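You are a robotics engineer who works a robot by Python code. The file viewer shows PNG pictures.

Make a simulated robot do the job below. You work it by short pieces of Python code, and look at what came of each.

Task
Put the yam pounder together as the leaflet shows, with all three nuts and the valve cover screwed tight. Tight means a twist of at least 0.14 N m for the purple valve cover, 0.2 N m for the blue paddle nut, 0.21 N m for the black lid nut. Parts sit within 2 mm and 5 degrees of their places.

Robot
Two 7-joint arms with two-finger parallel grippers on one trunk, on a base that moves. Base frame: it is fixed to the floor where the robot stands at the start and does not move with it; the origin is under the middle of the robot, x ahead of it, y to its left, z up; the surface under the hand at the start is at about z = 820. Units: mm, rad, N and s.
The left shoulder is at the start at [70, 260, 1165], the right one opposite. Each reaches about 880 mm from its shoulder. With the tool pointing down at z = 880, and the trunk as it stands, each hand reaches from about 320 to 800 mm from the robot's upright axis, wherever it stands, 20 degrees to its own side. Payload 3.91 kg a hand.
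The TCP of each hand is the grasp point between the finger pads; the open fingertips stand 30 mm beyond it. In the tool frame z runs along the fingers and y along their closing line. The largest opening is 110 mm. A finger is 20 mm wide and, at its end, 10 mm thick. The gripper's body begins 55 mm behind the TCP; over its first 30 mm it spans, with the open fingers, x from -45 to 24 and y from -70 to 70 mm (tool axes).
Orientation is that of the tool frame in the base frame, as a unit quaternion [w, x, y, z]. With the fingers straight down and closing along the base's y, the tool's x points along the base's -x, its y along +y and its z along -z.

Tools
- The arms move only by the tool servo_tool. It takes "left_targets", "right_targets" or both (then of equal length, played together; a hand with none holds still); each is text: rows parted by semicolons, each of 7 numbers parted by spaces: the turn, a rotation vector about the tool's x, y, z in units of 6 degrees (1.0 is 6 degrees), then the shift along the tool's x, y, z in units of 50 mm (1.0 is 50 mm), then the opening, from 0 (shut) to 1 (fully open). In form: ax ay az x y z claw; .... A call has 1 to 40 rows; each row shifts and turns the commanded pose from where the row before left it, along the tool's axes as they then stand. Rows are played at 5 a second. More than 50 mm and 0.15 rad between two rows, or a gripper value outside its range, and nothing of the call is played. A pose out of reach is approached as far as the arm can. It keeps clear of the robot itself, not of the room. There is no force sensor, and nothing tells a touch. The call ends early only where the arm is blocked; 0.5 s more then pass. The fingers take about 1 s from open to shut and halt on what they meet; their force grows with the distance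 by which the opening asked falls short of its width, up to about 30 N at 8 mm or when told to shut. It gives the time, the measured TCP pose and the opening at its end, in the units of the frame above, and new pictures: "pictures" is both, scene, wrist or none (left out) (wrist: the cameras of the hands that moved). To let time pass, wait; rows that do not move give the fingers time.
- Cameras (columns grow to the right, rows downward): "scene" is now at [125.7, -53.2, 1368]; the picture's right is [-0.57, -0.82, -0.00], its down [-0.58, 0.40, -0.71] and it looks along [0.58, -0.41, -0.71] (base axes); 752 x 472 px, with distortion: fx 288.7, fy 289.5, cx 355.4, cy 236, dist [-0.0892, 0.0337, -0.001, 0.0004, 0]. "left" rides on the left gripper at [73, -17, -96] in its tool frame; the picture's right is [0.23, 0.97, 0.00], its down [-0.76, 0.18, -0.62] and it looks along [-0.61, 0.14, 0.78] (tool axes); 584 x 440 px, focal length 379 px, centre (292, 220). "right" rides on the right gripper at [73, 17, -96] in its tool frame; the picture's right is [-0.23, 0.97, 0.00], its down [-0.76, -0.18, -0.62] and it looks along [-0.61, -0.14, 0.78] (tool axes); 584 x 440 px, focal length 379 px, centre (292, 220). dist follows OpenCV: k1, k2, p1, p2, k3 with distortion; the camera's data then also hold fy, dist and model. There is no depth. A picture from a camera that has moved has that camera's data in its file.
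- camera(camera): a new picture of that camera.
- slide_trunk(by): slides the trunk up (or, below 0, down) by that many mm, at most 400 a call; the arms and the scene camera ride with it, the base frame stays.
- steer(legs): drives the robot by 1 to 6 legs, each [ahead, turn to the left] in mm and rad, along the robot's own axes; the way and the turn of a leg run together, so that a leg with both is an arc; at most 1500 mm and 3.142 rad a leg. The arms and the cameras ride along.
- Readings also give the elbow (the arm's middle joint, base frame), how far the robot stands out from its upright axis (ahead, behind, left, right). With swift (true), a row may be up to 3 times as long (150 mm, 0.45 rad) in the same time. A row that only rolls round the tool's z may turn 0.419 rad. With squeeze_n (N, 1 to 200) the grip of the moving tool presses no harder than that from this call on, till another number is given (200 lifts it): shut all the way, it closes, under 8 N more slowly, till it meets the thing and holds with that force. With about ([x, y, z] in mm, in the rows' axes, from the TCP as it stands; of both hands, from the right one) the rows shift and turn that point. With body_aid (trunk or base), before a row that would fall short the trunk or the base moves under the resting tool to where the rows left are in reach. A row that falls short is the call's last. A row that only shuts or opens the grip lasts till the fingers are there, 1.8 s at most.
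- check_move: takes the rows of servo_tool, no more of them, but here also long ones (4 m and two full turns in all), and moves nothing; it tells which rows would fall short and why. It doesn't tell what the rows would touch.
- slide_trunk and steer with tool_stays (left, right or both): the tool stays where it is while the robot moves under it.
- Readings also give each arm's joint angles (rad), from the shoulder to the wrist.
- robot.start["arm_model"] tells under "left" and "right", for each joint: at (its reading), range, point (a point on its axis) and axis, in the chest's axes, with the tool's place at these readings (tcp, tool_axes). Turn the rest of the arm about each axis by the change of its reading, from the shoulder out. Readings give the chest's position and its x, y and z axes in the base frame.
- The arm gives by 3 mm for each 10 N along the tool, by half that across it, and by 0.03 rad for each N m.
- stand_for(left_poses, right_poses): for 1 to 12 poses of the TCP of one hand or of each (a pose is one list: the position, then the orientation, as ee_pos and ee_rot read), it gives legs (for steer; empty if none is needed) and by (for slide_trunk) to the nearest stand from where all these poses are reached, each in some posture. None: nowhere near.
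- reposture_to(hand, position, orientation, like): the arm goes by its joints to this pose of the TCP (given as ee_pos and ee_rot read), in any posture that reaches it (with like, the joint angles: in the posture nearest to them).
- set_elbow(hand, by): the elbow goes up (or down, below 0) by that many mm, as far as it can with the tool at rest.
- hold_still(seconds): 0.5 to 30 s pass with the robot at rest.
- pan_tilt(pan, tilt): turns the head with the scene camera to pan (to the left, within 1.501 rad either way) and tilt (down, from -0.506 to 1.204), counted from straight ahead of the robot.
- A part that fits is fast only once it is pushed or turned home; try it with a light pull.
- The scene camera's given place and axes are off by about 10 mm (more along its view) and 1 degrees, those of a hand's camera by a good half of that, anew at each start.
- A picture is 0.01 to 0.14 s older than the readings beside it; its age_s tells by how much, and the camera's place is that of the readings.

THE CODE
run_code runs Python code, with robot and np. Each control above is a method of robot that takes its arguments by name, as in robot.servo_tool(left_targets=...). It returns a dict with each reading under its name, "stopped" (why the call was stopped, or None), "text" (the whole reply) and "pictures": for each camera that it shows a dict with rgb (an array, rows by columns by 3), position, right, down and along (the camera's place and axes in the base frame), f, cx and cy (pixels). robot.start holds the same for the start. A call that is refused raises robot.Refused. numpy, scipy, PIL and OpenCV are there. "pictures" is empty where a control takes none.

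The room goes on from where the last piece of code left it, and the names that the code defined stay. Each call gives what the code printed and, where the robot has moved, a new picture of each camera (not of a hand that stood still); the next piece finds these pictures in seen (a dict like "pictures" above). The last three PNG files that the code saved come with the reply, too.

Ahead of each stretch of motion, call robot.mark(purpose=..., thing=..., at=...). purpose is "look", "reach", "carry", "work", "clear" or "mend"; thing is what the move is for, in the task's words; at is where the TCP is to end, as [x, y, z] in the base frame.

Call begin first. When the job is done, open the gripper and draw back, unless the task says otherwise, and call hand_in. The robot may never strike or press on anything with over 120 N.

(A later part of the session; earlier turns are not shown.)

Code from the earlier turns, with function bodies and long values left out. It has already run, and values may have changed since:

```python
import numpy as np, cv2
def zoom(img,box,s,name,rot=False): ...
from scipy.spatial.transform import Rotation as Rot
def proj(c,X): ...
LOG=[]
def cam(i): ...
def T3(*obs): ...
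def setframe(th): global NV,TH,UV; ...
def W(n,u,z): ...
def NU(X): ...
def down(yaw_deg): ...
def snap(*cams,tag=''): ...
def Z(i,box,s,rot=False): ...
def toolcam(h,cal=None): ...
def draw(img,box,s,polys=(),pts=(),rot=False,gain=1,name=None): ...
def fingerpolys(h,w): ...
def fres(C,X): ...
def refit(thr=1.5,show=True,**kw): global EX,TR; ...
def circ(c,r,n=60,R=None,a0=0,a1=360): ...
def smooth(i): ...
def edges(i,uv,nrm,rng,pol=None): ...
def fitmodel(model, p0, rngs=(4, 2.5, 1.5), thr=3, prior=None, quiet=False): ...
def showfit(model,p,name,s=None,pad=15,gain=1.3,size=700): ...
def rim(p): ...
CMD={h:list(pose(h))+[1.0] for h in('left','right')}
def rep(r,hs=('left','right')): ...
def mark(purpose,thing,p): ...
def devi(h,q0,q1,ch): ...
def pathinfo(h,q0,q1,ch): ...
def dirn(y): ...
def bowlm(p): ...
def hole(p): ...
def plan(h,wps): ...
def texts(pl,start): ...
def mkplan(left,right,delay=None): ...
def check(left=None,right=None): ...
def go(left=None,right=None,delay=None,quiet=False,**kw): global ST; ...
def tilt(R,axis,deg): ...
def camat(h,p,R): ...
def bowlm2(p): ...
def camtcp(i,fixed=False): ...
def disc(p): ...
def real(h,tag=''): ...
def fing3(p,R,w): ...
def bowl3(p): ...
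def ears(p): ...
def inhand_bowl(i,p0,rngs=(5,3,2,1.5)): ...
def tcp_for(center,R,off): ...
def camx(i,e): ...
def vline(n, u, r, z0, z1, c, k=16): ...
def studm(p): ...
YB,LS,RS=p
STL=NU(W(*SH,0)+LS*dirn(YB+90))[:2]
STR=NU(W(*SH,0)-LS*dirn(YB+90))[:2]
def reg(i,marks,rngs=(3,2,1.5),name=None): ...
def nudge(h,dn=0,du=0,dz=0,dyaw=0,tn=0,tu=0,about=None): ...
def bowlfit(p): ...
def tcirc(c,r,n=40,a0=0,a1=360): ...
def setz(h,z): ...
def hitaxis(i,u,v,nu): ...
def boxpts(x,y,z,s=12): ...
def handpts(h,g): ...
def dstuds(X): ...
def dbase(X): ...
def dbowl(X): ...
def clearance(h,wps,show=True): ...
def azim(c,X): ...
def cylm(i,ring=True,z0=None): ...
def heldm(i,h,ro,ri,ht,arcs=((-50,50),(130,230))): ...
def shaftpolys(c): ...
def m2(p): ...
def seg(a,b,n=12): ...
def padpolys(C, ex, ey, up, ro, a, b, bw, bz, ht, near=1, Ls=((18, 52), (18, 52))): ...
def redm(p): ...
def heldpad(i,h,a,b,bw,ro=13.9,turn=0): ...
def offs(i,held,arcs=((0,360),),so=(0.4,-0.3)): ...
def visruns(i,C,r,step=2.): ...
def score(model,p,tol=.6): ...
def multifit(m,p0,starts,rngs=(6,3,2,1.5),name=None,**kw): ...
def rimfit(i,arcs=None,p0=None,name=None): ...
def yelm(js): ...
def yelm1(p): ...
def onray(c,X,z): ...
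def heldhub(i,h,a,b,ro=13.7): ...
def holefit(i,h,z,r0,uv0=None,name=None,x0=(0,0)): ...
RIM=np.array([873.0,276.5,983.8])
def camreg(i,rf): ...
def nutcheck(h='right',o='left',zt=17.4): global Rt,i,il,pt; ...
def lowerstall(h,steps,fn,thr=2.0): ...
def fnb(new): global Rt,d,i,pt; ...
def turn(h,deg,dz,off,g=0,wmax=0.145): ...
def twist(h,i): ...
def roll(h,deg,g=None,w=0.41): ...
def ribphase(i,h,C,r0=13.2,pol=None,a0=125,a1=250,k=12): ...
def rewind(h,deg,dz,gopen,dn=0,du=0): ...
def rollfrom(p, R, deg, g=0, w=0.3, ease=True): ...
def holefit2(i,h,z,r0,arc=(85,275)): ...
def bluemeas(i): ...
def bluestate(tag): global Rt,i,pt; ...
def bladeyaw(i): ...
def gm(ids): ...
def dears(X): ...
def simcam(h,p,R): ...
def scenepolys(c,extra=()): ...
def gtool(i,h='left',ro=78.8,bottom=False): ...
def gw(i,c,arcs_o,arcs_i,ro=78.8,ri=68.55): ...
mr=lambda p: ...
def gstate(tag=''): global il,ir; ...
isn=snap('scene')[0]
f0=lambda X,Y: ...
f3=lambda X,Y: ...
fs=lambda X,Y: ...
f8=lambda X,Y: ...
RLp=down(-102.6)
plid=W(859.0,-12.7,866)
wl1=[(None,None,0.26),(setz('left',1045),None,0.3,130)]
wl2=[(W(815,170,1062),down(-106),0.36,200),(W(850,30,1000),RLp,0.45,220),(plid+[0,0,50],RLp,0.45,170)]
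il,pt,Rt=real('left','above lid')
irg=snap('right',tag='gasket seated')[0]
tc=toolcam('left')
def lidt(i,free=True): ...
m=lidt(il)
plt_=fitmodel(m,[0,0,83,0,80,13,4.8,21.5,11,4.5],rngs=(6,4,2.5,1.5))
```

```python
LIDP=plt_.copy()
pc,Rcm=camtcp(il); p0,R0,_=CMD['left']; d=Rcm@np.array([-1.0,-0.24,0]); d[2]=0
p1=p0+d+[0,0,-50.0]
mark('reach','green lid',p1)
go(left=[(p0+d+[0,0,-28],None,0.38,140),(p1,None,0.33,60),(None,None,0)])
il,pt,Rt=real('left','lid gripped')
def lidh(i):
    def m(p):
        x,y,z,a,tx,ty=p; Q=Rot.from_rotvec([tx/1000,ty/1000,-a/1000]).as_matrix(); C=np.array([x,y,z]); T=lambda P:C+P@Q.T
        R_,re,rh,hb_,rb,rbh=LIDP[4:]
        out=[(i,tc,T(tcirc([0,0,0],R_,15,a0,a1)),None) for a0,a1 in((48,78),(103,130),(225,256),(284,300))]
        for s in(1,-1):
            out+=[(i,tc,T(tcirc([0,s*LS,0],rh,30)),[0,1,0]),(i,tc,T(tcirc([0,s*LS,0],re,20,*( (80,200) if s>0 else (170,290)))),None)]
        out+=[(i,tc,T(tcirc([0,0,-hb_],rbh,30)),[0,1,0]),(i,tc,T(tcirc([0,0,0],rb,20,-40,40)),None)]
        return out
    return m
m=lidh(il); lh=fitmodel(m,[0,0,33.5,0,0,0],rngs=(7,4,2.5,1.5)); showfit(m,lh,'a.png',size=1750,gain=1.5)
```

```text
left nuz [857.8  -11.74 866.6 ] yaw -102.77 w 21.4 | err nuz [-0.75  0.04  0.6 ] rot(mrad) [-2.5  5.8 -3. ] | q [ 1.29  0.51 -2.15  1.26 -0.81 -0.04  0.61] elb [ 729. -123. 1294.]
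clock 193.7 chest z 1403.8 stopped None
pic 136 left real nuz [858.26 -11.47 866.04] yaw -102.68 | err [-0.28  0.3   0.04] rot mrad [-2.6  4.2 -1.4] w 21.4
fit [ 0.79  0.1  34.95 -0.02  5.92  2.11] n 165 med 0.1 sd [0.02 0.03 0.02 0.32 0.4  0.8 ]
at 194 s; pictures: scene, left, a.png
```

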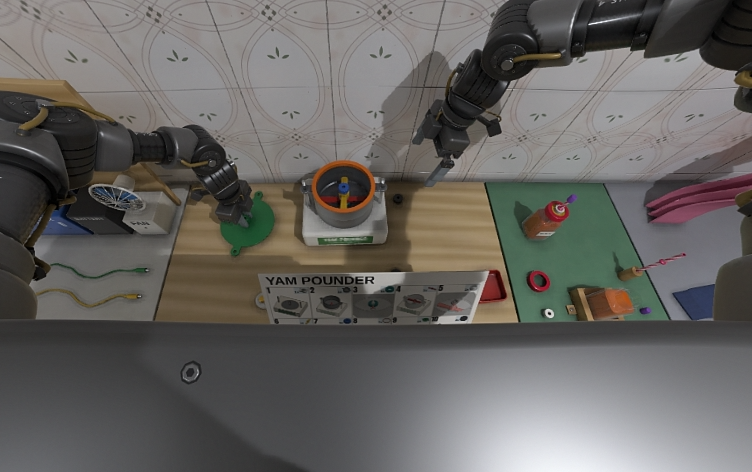

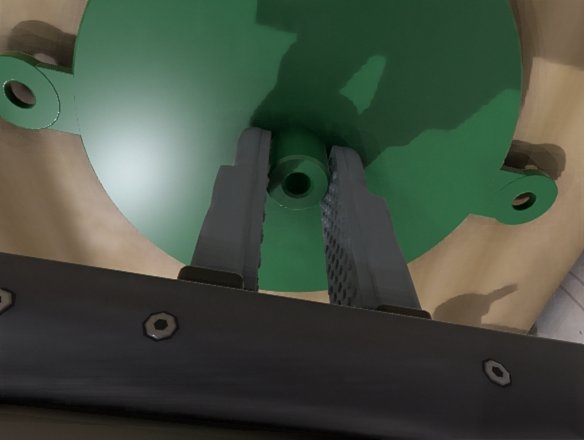

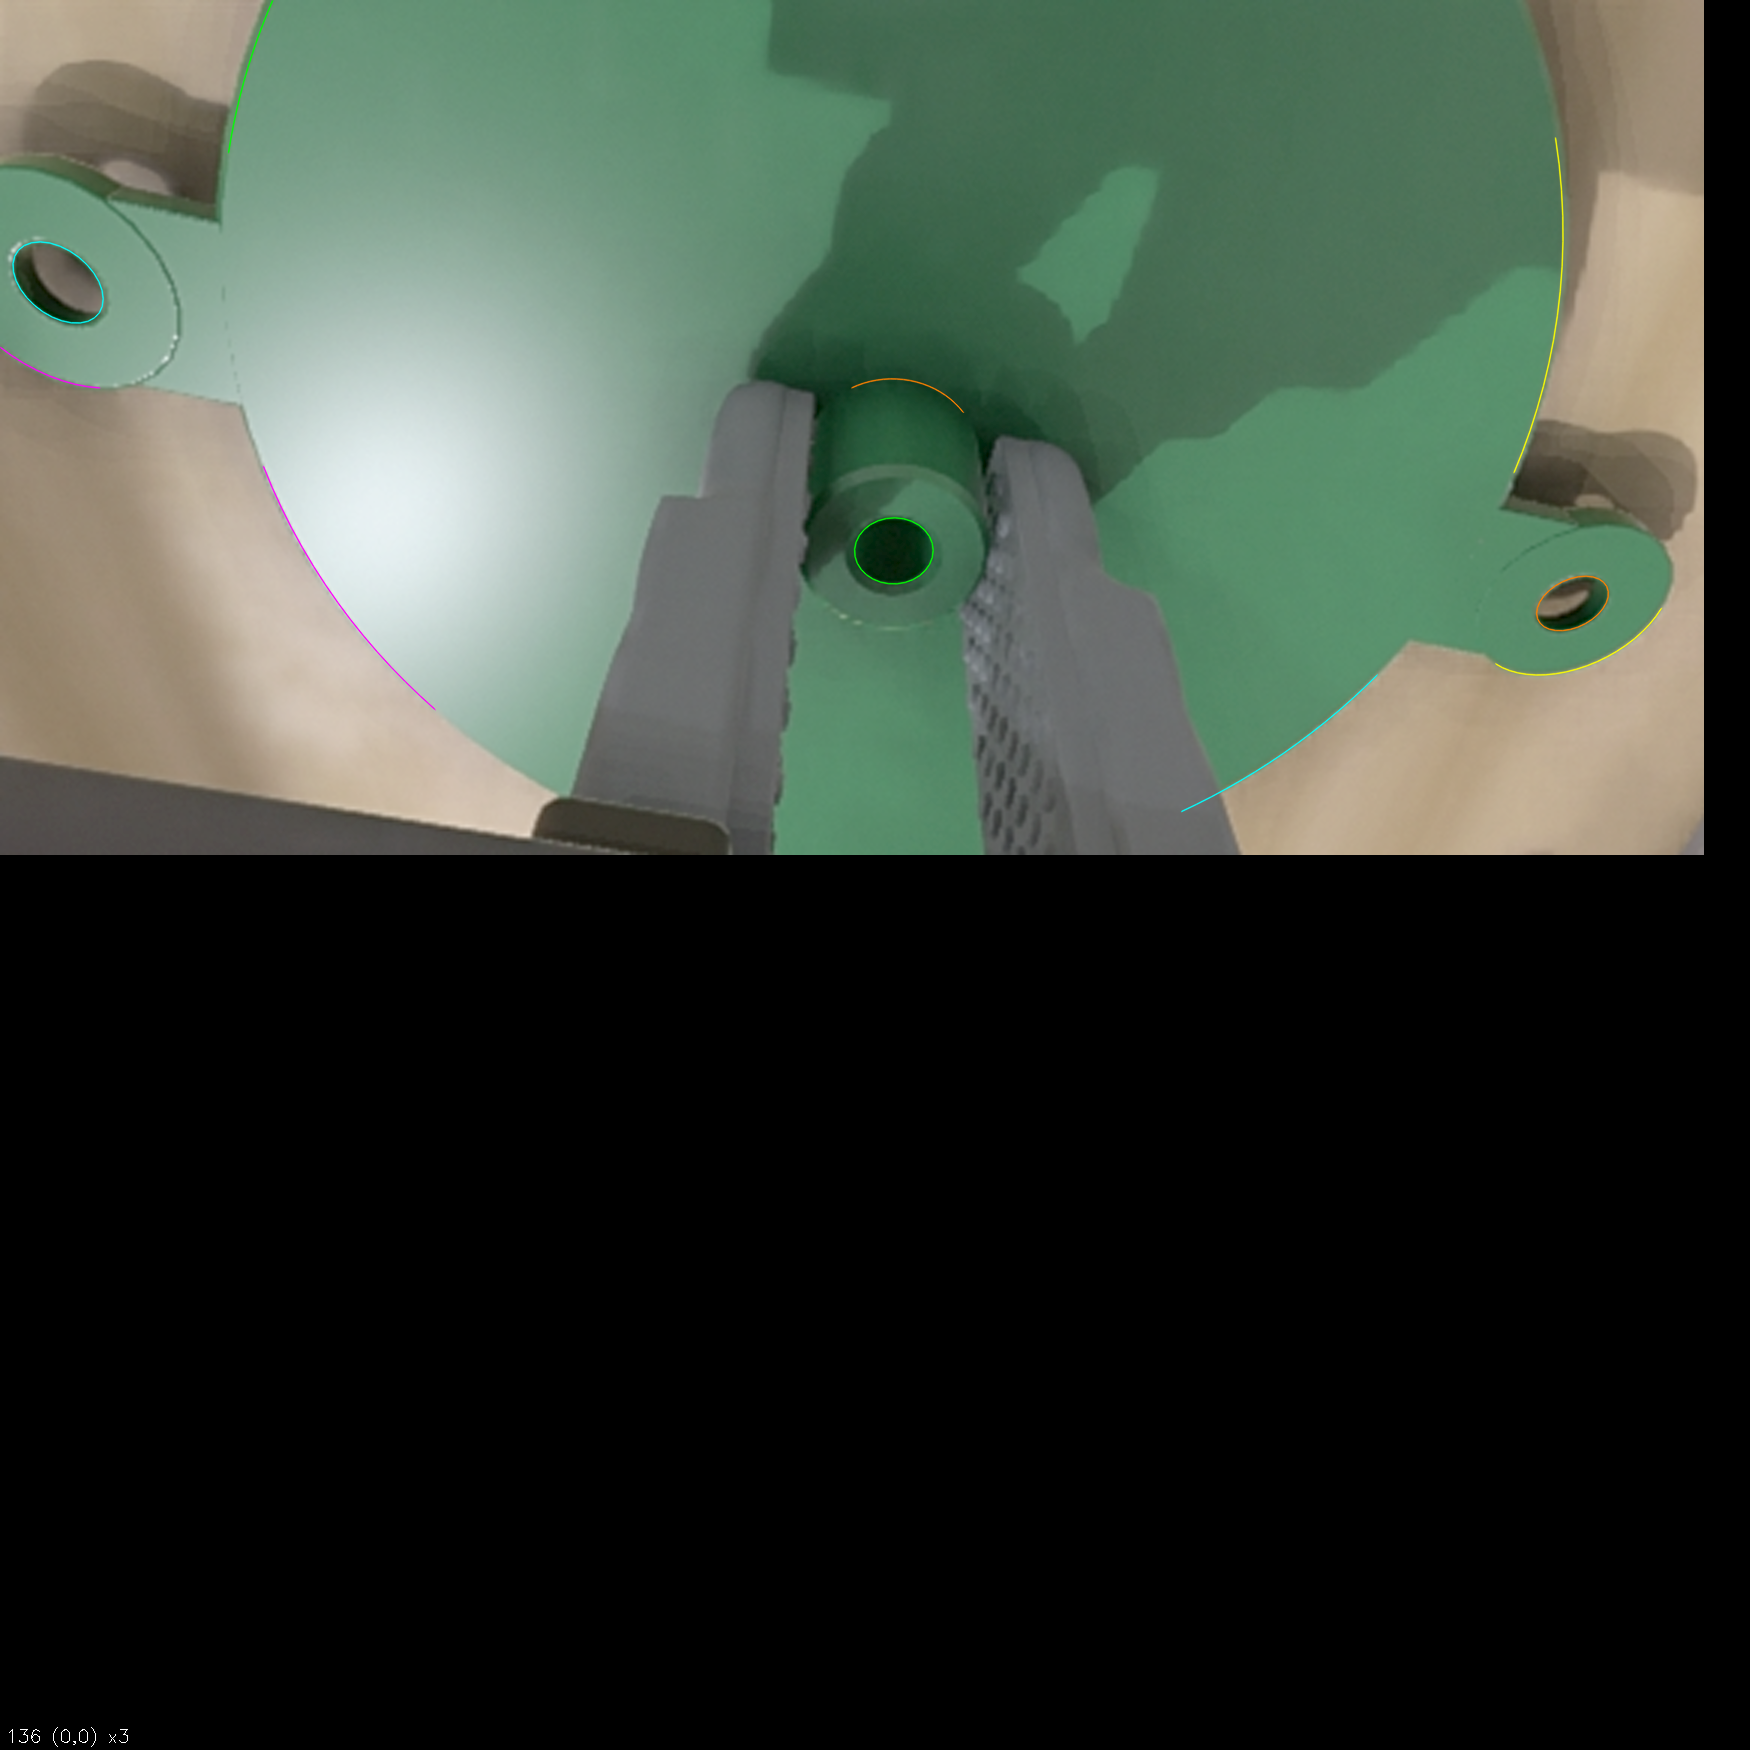

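```python
LO=np.array([0.8,0.1,35.0]); RLd=down(-178.85+0.2)
ph=W(873.3,276.0,1003+8+4)-RLd@LO
wl=[(setz('left',895),None,0,100),(W(858,0,990),down(-118),0,200),(W(862,45,1075),down(-135),0,200),(W(870,200,1082),down(-168),0,200),(np.r_[ph[:2],1076],RLd,0,170),(ph,RLd,0,70)]
clearance('left',wl); print(check(left=wl))
LP=np.vstack([tcirc(LO+[0,0,4],80,90),tcirc(LO+[0,0,13],68,90),tcirc(LO+[0,LS,4],13),tcirc(LO+[0,-LS,4],13)])
sq=plan('left',wl); print('lid-studs',min(dstuds(p+LP@R.T) for p,R,g in sq),'base',min(dbase(p+LP@R.T) for p,R,g in sq),'bowl',min(dbowl(p+LP@R.T) for p,R,g in sq),'wall',min(1011-((p+LP@R.T)@NV).max() for p,R,g in sq))
mark('carry','green lid',ph-[0,0,24])
go(left=wl)
il,pt,Rt=real('left','lid hover'); ir=snap('right',tag='lid hover')[0]
zoom(LOG[ir]['rgb'],(200,130,440,330),7,'a.png',rot=True)
m=lidh(il); lh=fitmodel(m,lh,rngs=(4,2.5,1.5))
```

```text
left 17 rows; clear: leaflet 195 arm 234 wall 26 studs 48 base 117 bowl 66 table 24 | joints 0.35 j7 2.35 ok 1 end q [ 1.67 -0.06 -2.14  1.34 -1.03  0.22 -0.1 ]
every row is in reach
lid-studs 11.605068626002936 base 87.7844205007708 bowl 18.606017327158717 wall 43.838763917097936
left nuz [ 873.78  276.36 1050.  ] yaw -178.42 w 21.4 | err nuz [1.28 0.45 0.  ] rot(mrad) [-1.2  4.3  4. ] | q [ 1.66 -0.04 -2.12  1.33 -1.05  0.21 -0.12] elb [ 773.   84. 1420.]
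clock 197.6 chest z 1403.1 stopped None
pic 137 left real nuz [ 873.84  275.87 1050.01] yaw -178.47 | err [ 1.34 -0.05  0.01] rot mrad [1.8 4.6 3.1] w 21.4
fit [ 0.7   0.09 35.02  0.91  4.91 -2.83] n 136 med 0.12 sd [0.03 0.03 0.03 0.38 0.41 1.22]
at 198 s; pictures: scene, left, a.png
```

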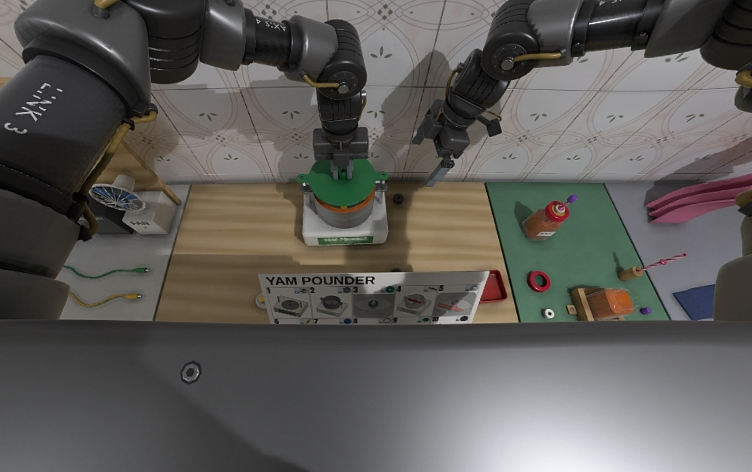

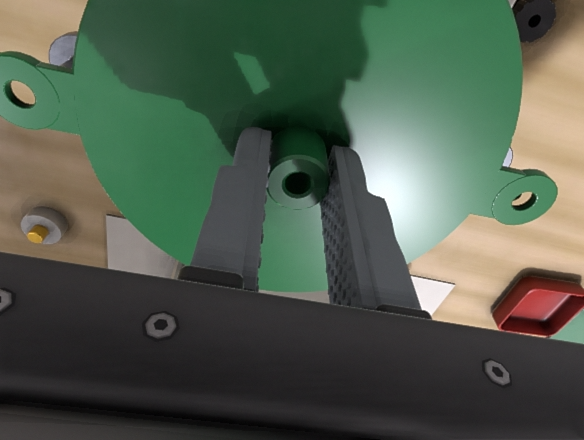

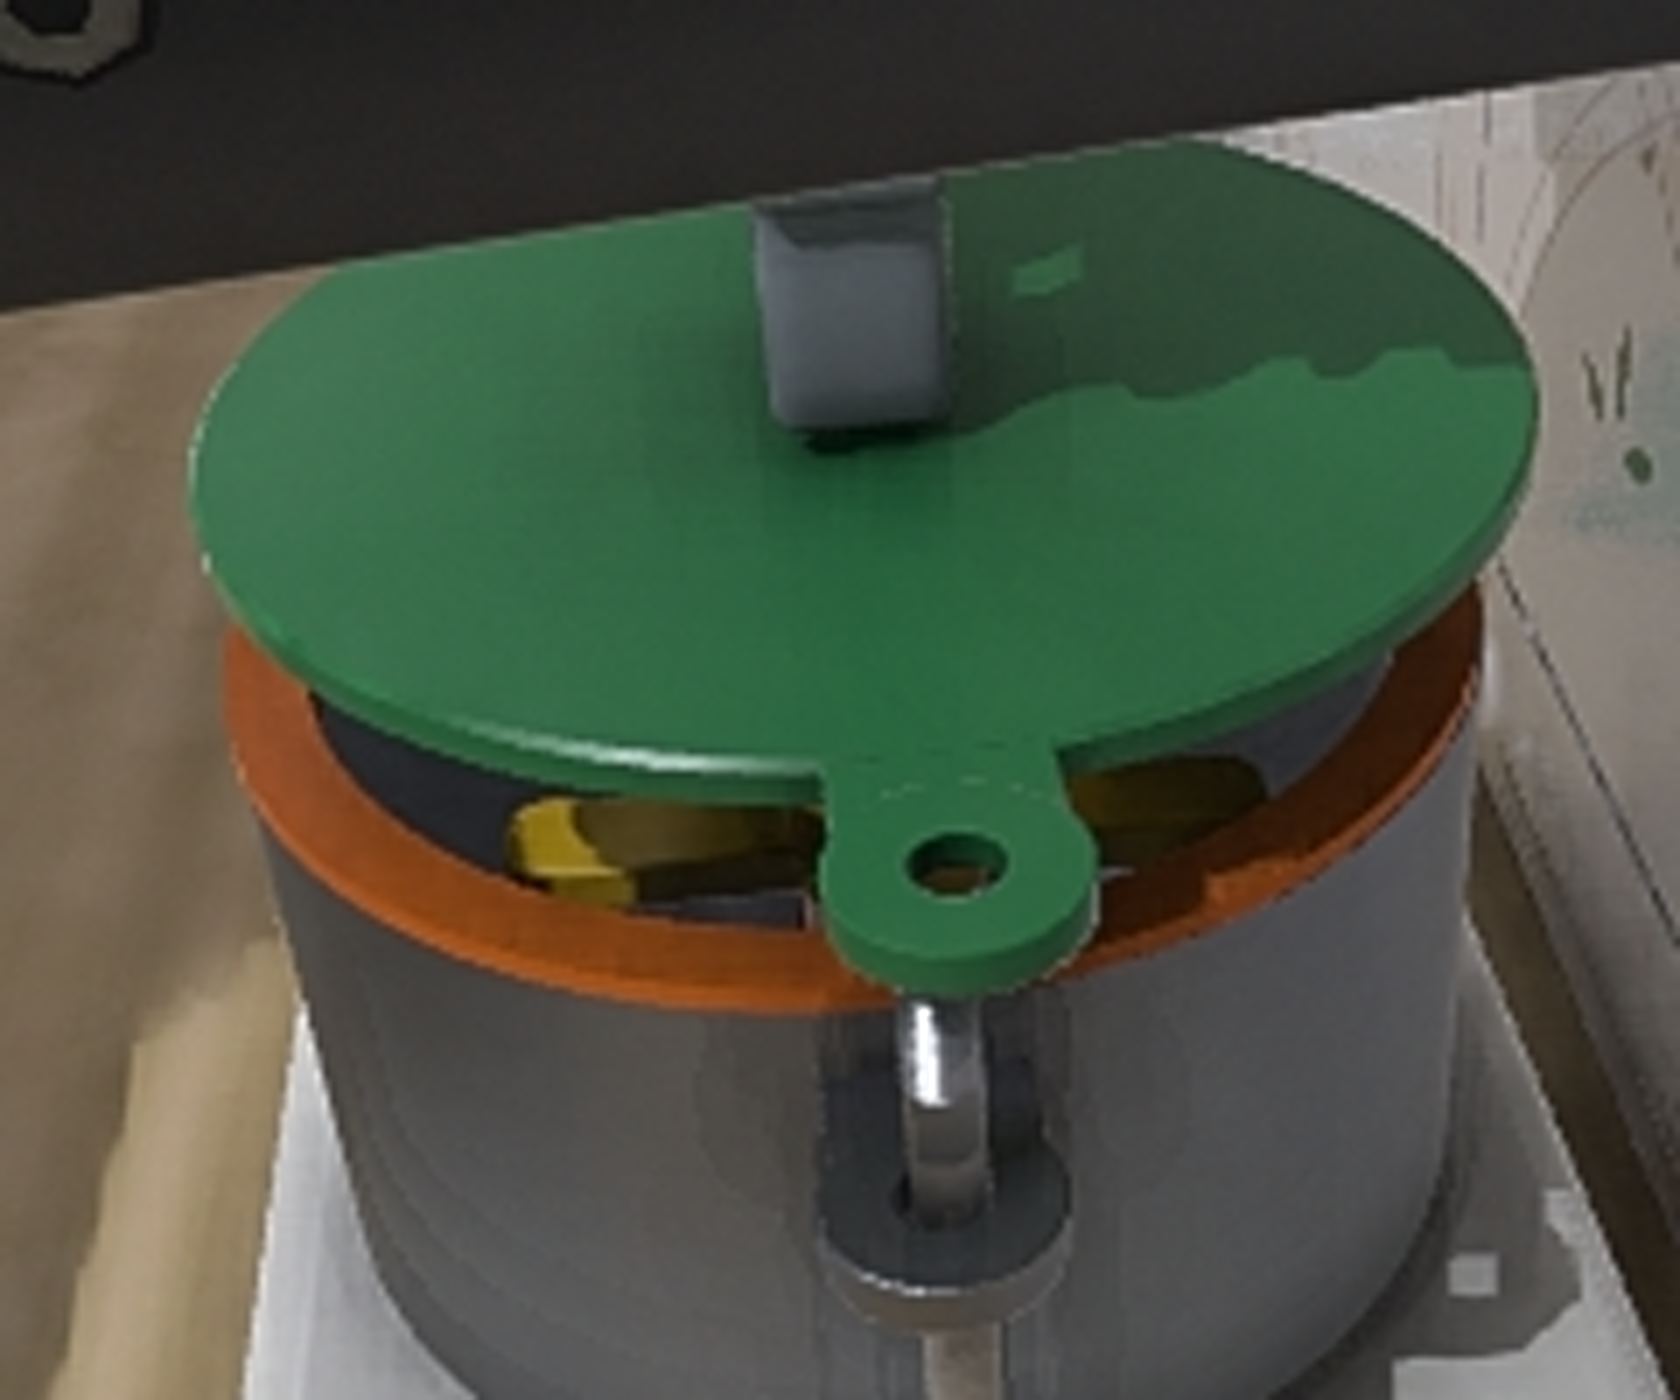

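```python
def shift(i0,i1,box=(190,20,415,170)):
    x0,y0,x1,y1=box; g=lambda i:cv2.GaussianBlur(cv2.cvtColor(LOG[i]['rgb'],cv2.COLOR_RGB2GRAY).astype(np.float32),(0,0),1.0)
    def mag(a): return np.sqrt(np.hypot(cv2.Sobel(a,cv2.CV_32F,1,0),cv2.Sobel(a,cv2.CV_32F,0,1))/(a+20))
    a,b=mag(g(i0))[y0:y1,x0:x1],mag(g(i1))[y0:y1,x0:x1]
    cc,M=cv2.findTransformECC(a,b,np.eye(2,3,dtype=np.float32),cv2.MOTION_TRANSLATION,(3,200,1e-6),None,3); return M[:,2],cc
print(shift(124,irg),shift(124,ir))
c1=cam(irg); g1=fitmodel(gw(irg,c1,[(-180,45),(135,180)],[(0,360)]),[872.5,275.3,986.6,0,0],rngs=(3,2,1.5))
# studs in the same picture
def studm(i,c,z0,z1): return lambda p:[(i,c,L,None) for L in vline(p[0],p[1],4,z0,z1,c)]
draw(LOG[irg]['rgb'],(280,130,340,215),14,[proj(c1,circ(W(STR[0]-RIM[0]+g1[0],STR[1]-RIM[1]+g1[1],z),r)) for z,r in((1003,3),(1002,4),(974.7,4.7),(974.7,13))],gain=1.4,name='a.png',rot=True)
draw(LOG[irg]['rgb'],(300,275,345,310),24,[proj(c1,circ(W(STL[0]-RIM[0]+g1[0],STL[1]-RIM[1]+g1[1],z),r)) for z,r in((1003,3),(1002,4),(990,4),(974.7,13))],gain=1.4,name='b.png',rot=True)
def lidw(i,c,boss=False,far=False):
    def m(p):
        n,u,z,a,tn,tu=p; Q=Rot.from_rotvec((tn*NV+tu*UV)/1000+[0,0,np.radians(a)]).as_matrix(); C=W(n,u,z); T=lambda P:C+P@Q.T
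        O=np.zeros(3)
        out=[(i,c,T(circ(O,79.7,30,a0=a0,a1=a1)),None) for a0,a1 in(((-55,5),(172,205)) if not far else ((-78,5),(172,258)))]
        out+=[(i,c,T(circ(O-[0,0,4],79.7,25,a0=a0,a1=a1)),None) for a0,a1 in((35,78),(102,150))]
        E=W(0,LS,0)
        out+=[(i,c,T(circ(E,4.7,24)),[0,1,0]),(i,c,T(circ(E-[0,0,4],12.85,24,a0=25,a1=155)),None)]
        return out
    return m
c2=cam(ir); g2=fitmodel(lambda p:gw(ir,c2,[(0,30),(150,185)],[(30,75),(105,160)])(list(p)+list(g1[3:])),g1[:3],rngs=(3,2,1.5),prior=[1,1,1])
m=lidw(ir,c2); l2=fitmodel(m,[873,275.5,1015,1.15,0,0],rngs=(5,3,2,1.5),prior=[9,9,9,9,8,8]); showfit(m,l2,'c.png',size=1500)
print('lid-gasket',l2[:3]-g2)
```

```text
(array([ 0.54, -0.37], dtype=float32), 0.9711777970308071) (array([ 0.44, -0.11], dtype=float32), 0.9499100951286343)
fit [872.59 275.2  986.42   0.47  -0.26] n 208 med 0.07 sd [0.04 0.14 0.09 0.75 0.72]
fit [870.7  274.78 985.23] n 46 med 0.13 sd [0.08 0.35 0.32]
fit [ 874.96  276.74 1015.67    1.34    9.21    6.97] n 147 med 0.15 sd [0.05 0.23 0.11 0.07 1.43 0.88]
lid-gasket [ 4.26  1.96 30.44]
at 198 s; pictures: a.png, b.png, c.png
```

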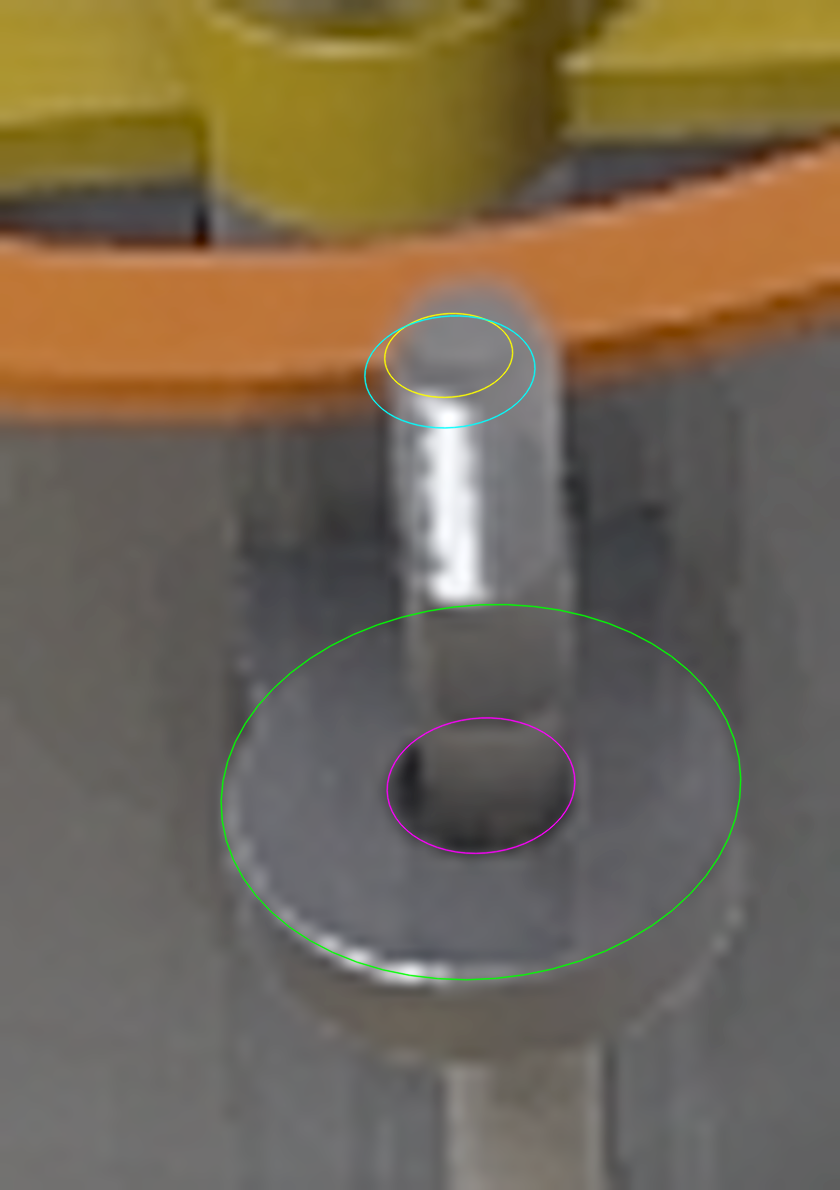

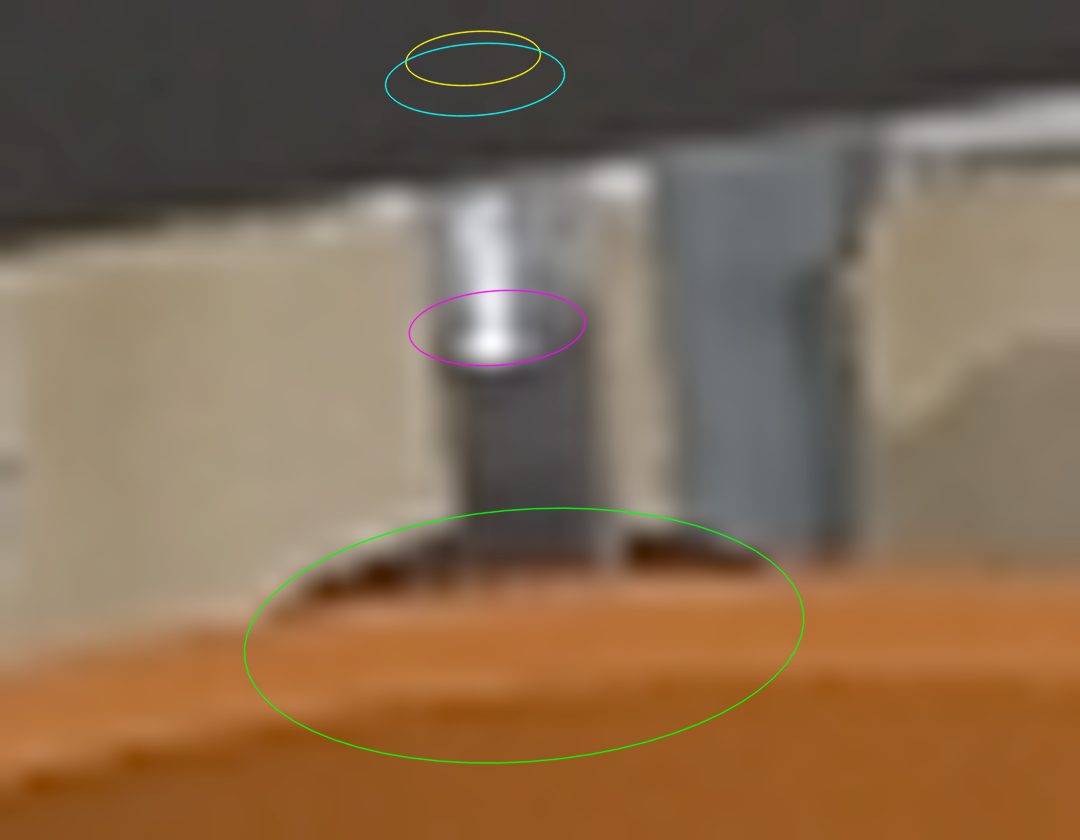

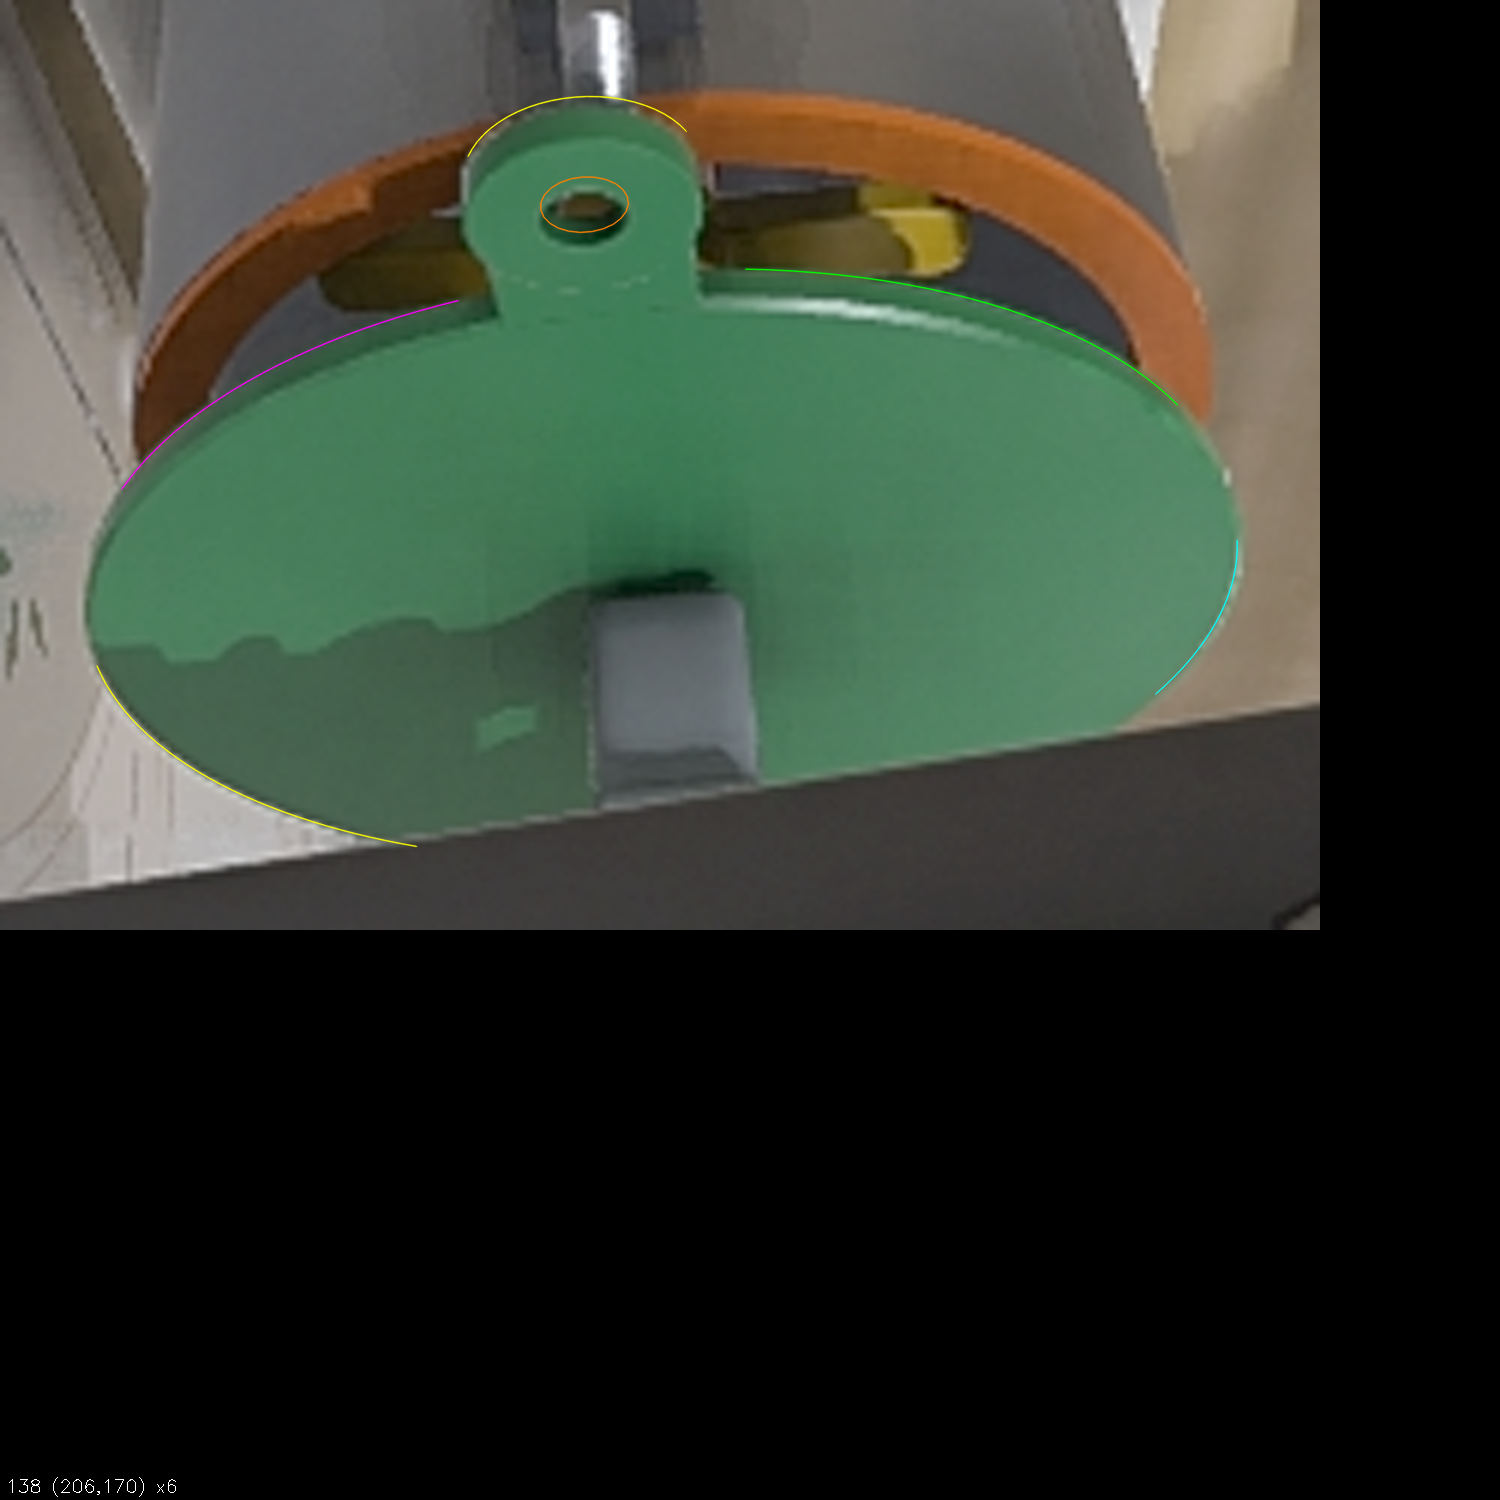

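```python
def camshift(c,s):
    d=dict(c); d['cx']=c['cx']+float(s[0]); d['cy']=c['cy']+float(s[1]); return d
s_,cc=shift(irg,ir); print(s_,cc); c2=camshift(c1,s_)
g2=fitmodel(lambda p:gw(ir,c2,[(0,30),(150,185)],[(30,75),(105,160)])(list(p)+list(g1[3:])),g1[:3],rngs=(3,2,1.5),prior=[1,1,1])
uR=STR[1]-RIM[1]+g1[1]; uL=STL[1]-RIM[1]+g1[1]
nR=fitmodel(lambda p:studm(irg,c1,985,1000)([p[0],uR]),[876],rngs=(2.5,1.5),thr=1.5); nR2=fitmodel(lambda p:studm(irg,c1,905,950)([p[0],uR]),[876],rngs=(2.5,1.5),thr=1.5)
nL=fitmodel(lambda p:studm(irg,c1,981,994)([p[0],uL]),[872],rngs=(2.5,1.5),thr=1.5)
print('studs',nR,nR2,uR,nL,uL)
def lidw(i,c,far=False):
    def m(p):
        n,u,z,a,tn,tu,R_,td,te=p; Q=Rot.from_rotvec((tn*NV+tu*UV)/1000+[0,0,np.radians(a)]).as_matrix(); C=W(n,u,z); T=lambda P:C+P@Q.T
        O=np.zeros(3)
        out=[(i,c,T(circ(O-[0,0,.4],R_,30,a0=a0,a1=a1)),None) for a0,a1 in(((-50,10),(172,205)) if not far else ((-78,10),(172,258)))]
        out+=[(i,c,T(circ(O-[0,0,td],R_,25,a0=a0,a1=a1)),None) for a0,a1 in((35,78),(102,150))]
        E=W(0,LS,0)
        out+=[(i,c,T(circ(E,4.7,14,a0=170,a1=370)),[0,1,0]),(i,c,T(circ(E-[0,0,te],13,24,a0=25,a1=155)),None),(i,c,T(circ(E-[0,0,.3],12.9,24,a0=30,a1=150)),[0,-1,0])]
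        return out
    return m
print('left-hand tilt', NU(Rot.from_matrix(Rt@RLd.T).as_rotvec()*1000+Rt@np.array([lh[4],lh[5],0])), 'lid centre by left',NU(pt+Rt@lh[:3]))
m=lidw(ir,c2); l2=fitmodel(m,[875,274.5,1015.5,1.3,3,5,80,4.8,4.5],rngs=(3,2,1.5),prior=[9,9,9,9,5,5,.3,.5,.5],thr=2); showfit(m,l2,'c.png',size=1700)
def earpos(l,s): return l[:2]+s*LS*np.array([np.sin(np.radians(l[3])),np.cos(np.radians(l[3]))])
print('ears',earpos(l2,1),earpos(l2,-1))
```

```text
[-0.1   0.28] 0.9484366308694483
fit [873.09 277.02 987.7 ] n 46 med 0.21 sd [0.14 0.59 0.47]
fit [876.11] n 28 med 0.16 sd [0.05]
fit [876.02] n 31 med 0.11 sd [0.05]
fit [871.79] n 23 med 0.2 sd [0.1]
studs [876.11] [876.02] 372.7532375437056 [871.79] 177.3458461758348
left-hand tilt [6.62 1.67 3.14] lid centre by left [ 874.71  275.88 1015.  ]
fit [ 876.33  271.46 1014.01    1.47    4.18    4.53   80.3     5.51    5.04] n 175 med 0.12 sd [0.05 1.04 0.66 0.05 2.09 0.82 0.35 0.3  0.13]
ears [878.84 369.15] [873.82 173.77]
at 198 s; pictures: c.png
```

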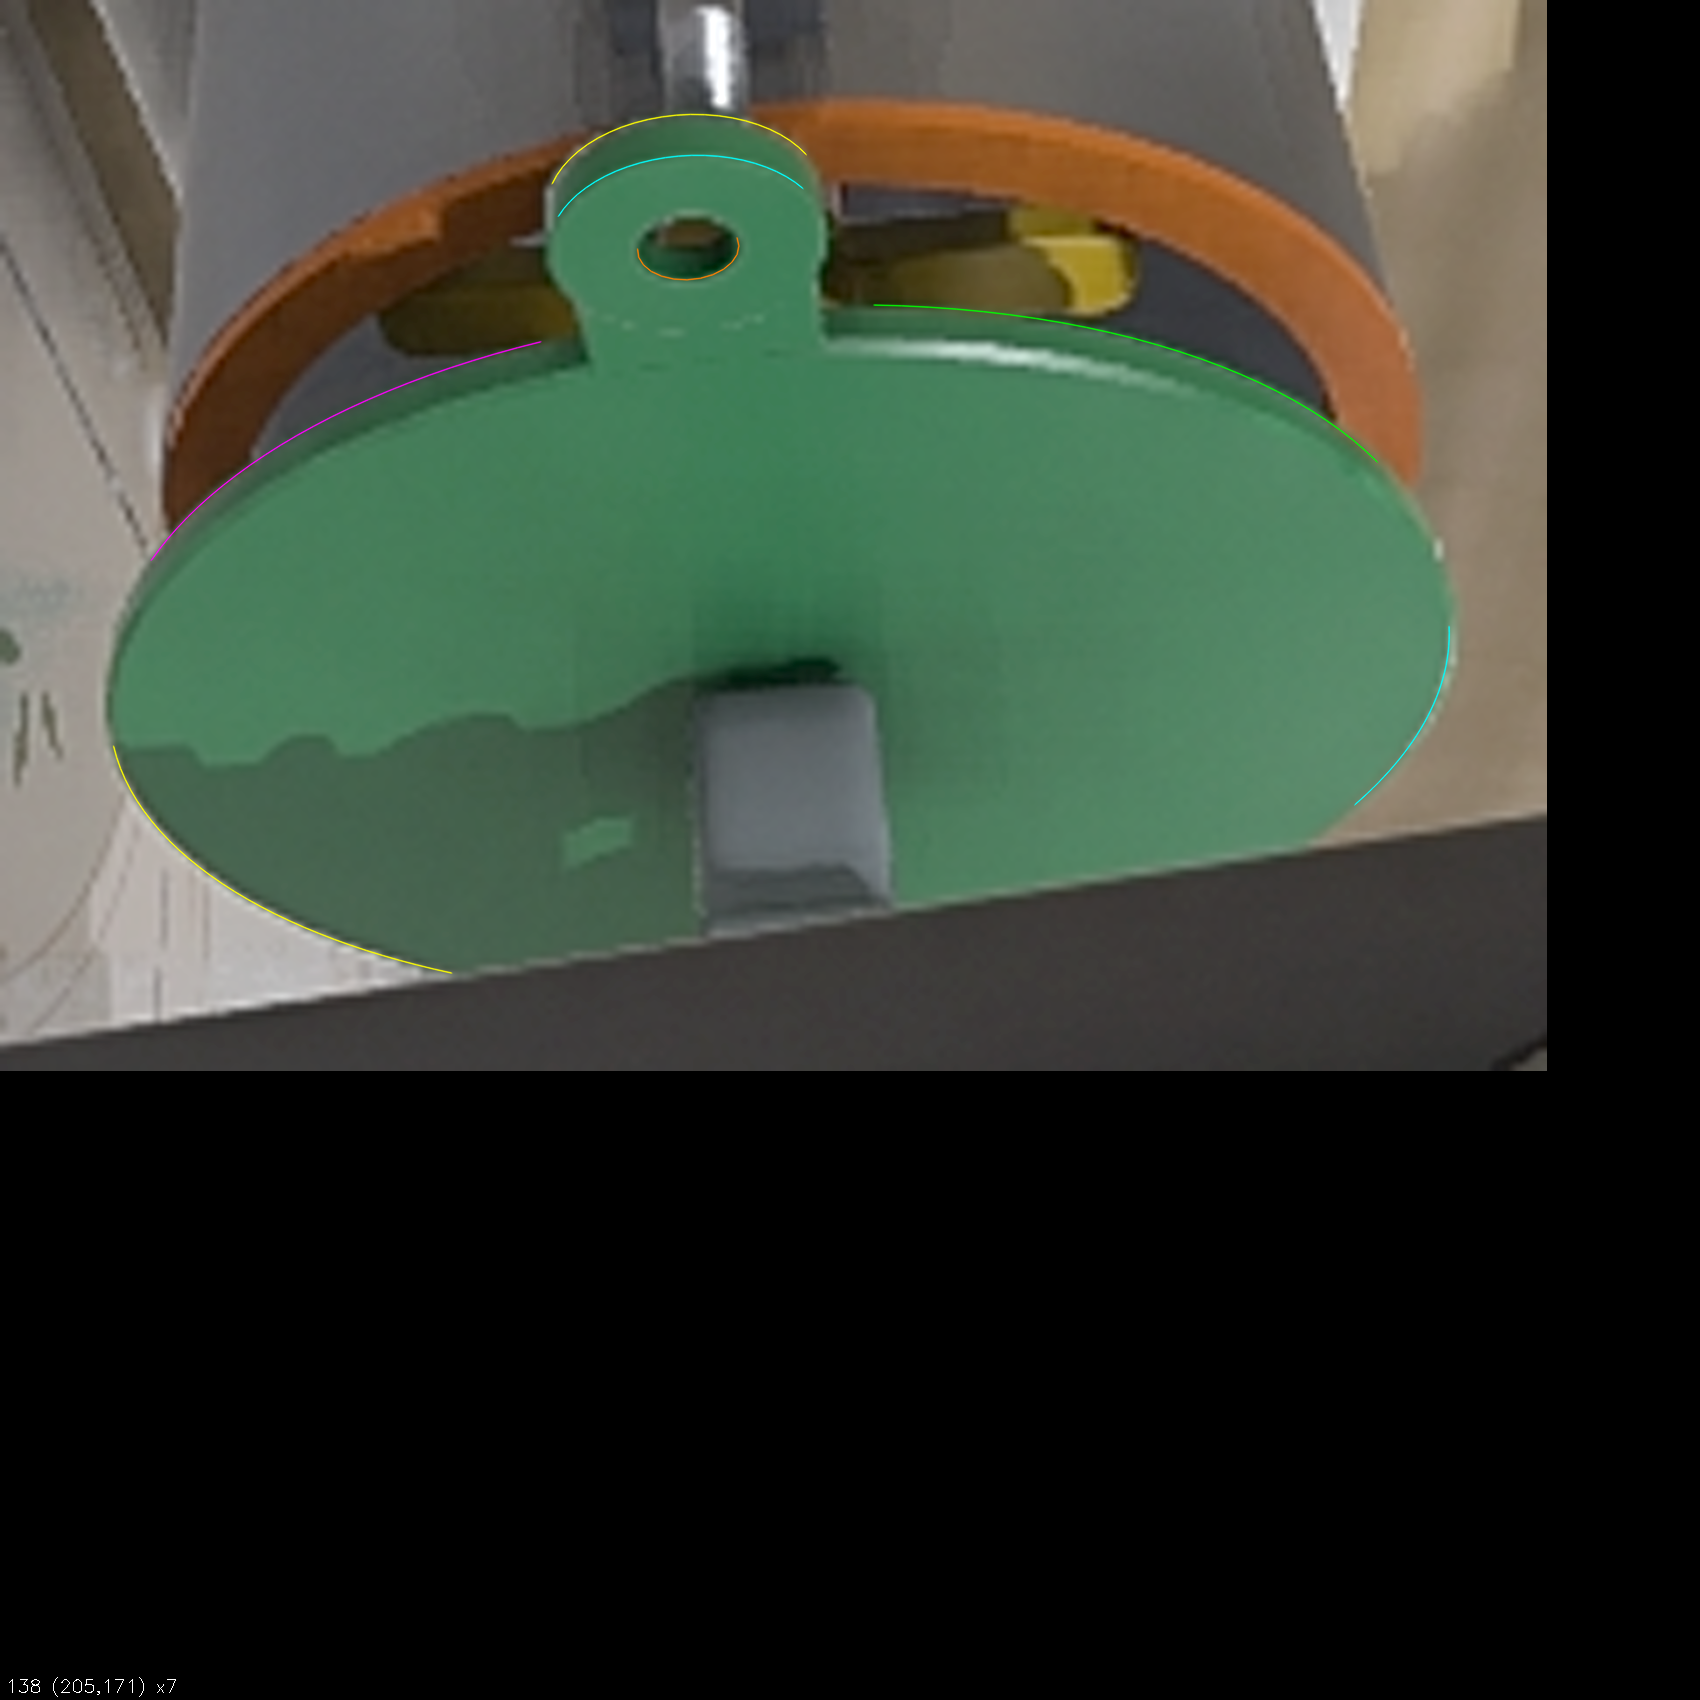

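```python
cl=cam(il); pc,Rcm=camtcp(il); LC=NU(pc+Rcm@lh[:3]); print('lid in left-cam frame',LC)
BE=[np.array(STL[:2])+[-.3,.15],np.array(STR[:2])+[-.5,.15]]
P=[proj(cl,circ(W(*b,z),13,60)) for b in BE for z in(974.7,968.7)]
draw(LOG[il]['rgb'],(30,15,110,85),12,P,gain=1.2,name='a.png')
draw(LOG[il]['rgb'],(475,125,545,195),12,P,gain=1.2,name='b.png')
isn=snap('scene')[0]; cs=cam(isn)
P=[proj(cs,circ(W(*LC),80,60))]+[proj(cs,circ(W(*earpos(list(LC)+[1.5],s),LC[2]),r,30)) for s in(1,-1) for r in(13,4.7)]+[proj(cs,circ(W(873,276.5,986.7),78.75,60))]
draw(LOG[isn]['rgb'],(285,150,400,250),12,P,gain=1.3,name='c.png')
```

```text
lid in left-cam frame [ 874.72  275.72 1015.  ]
at 198 s; pictures: a.png, b.png, c.png
```

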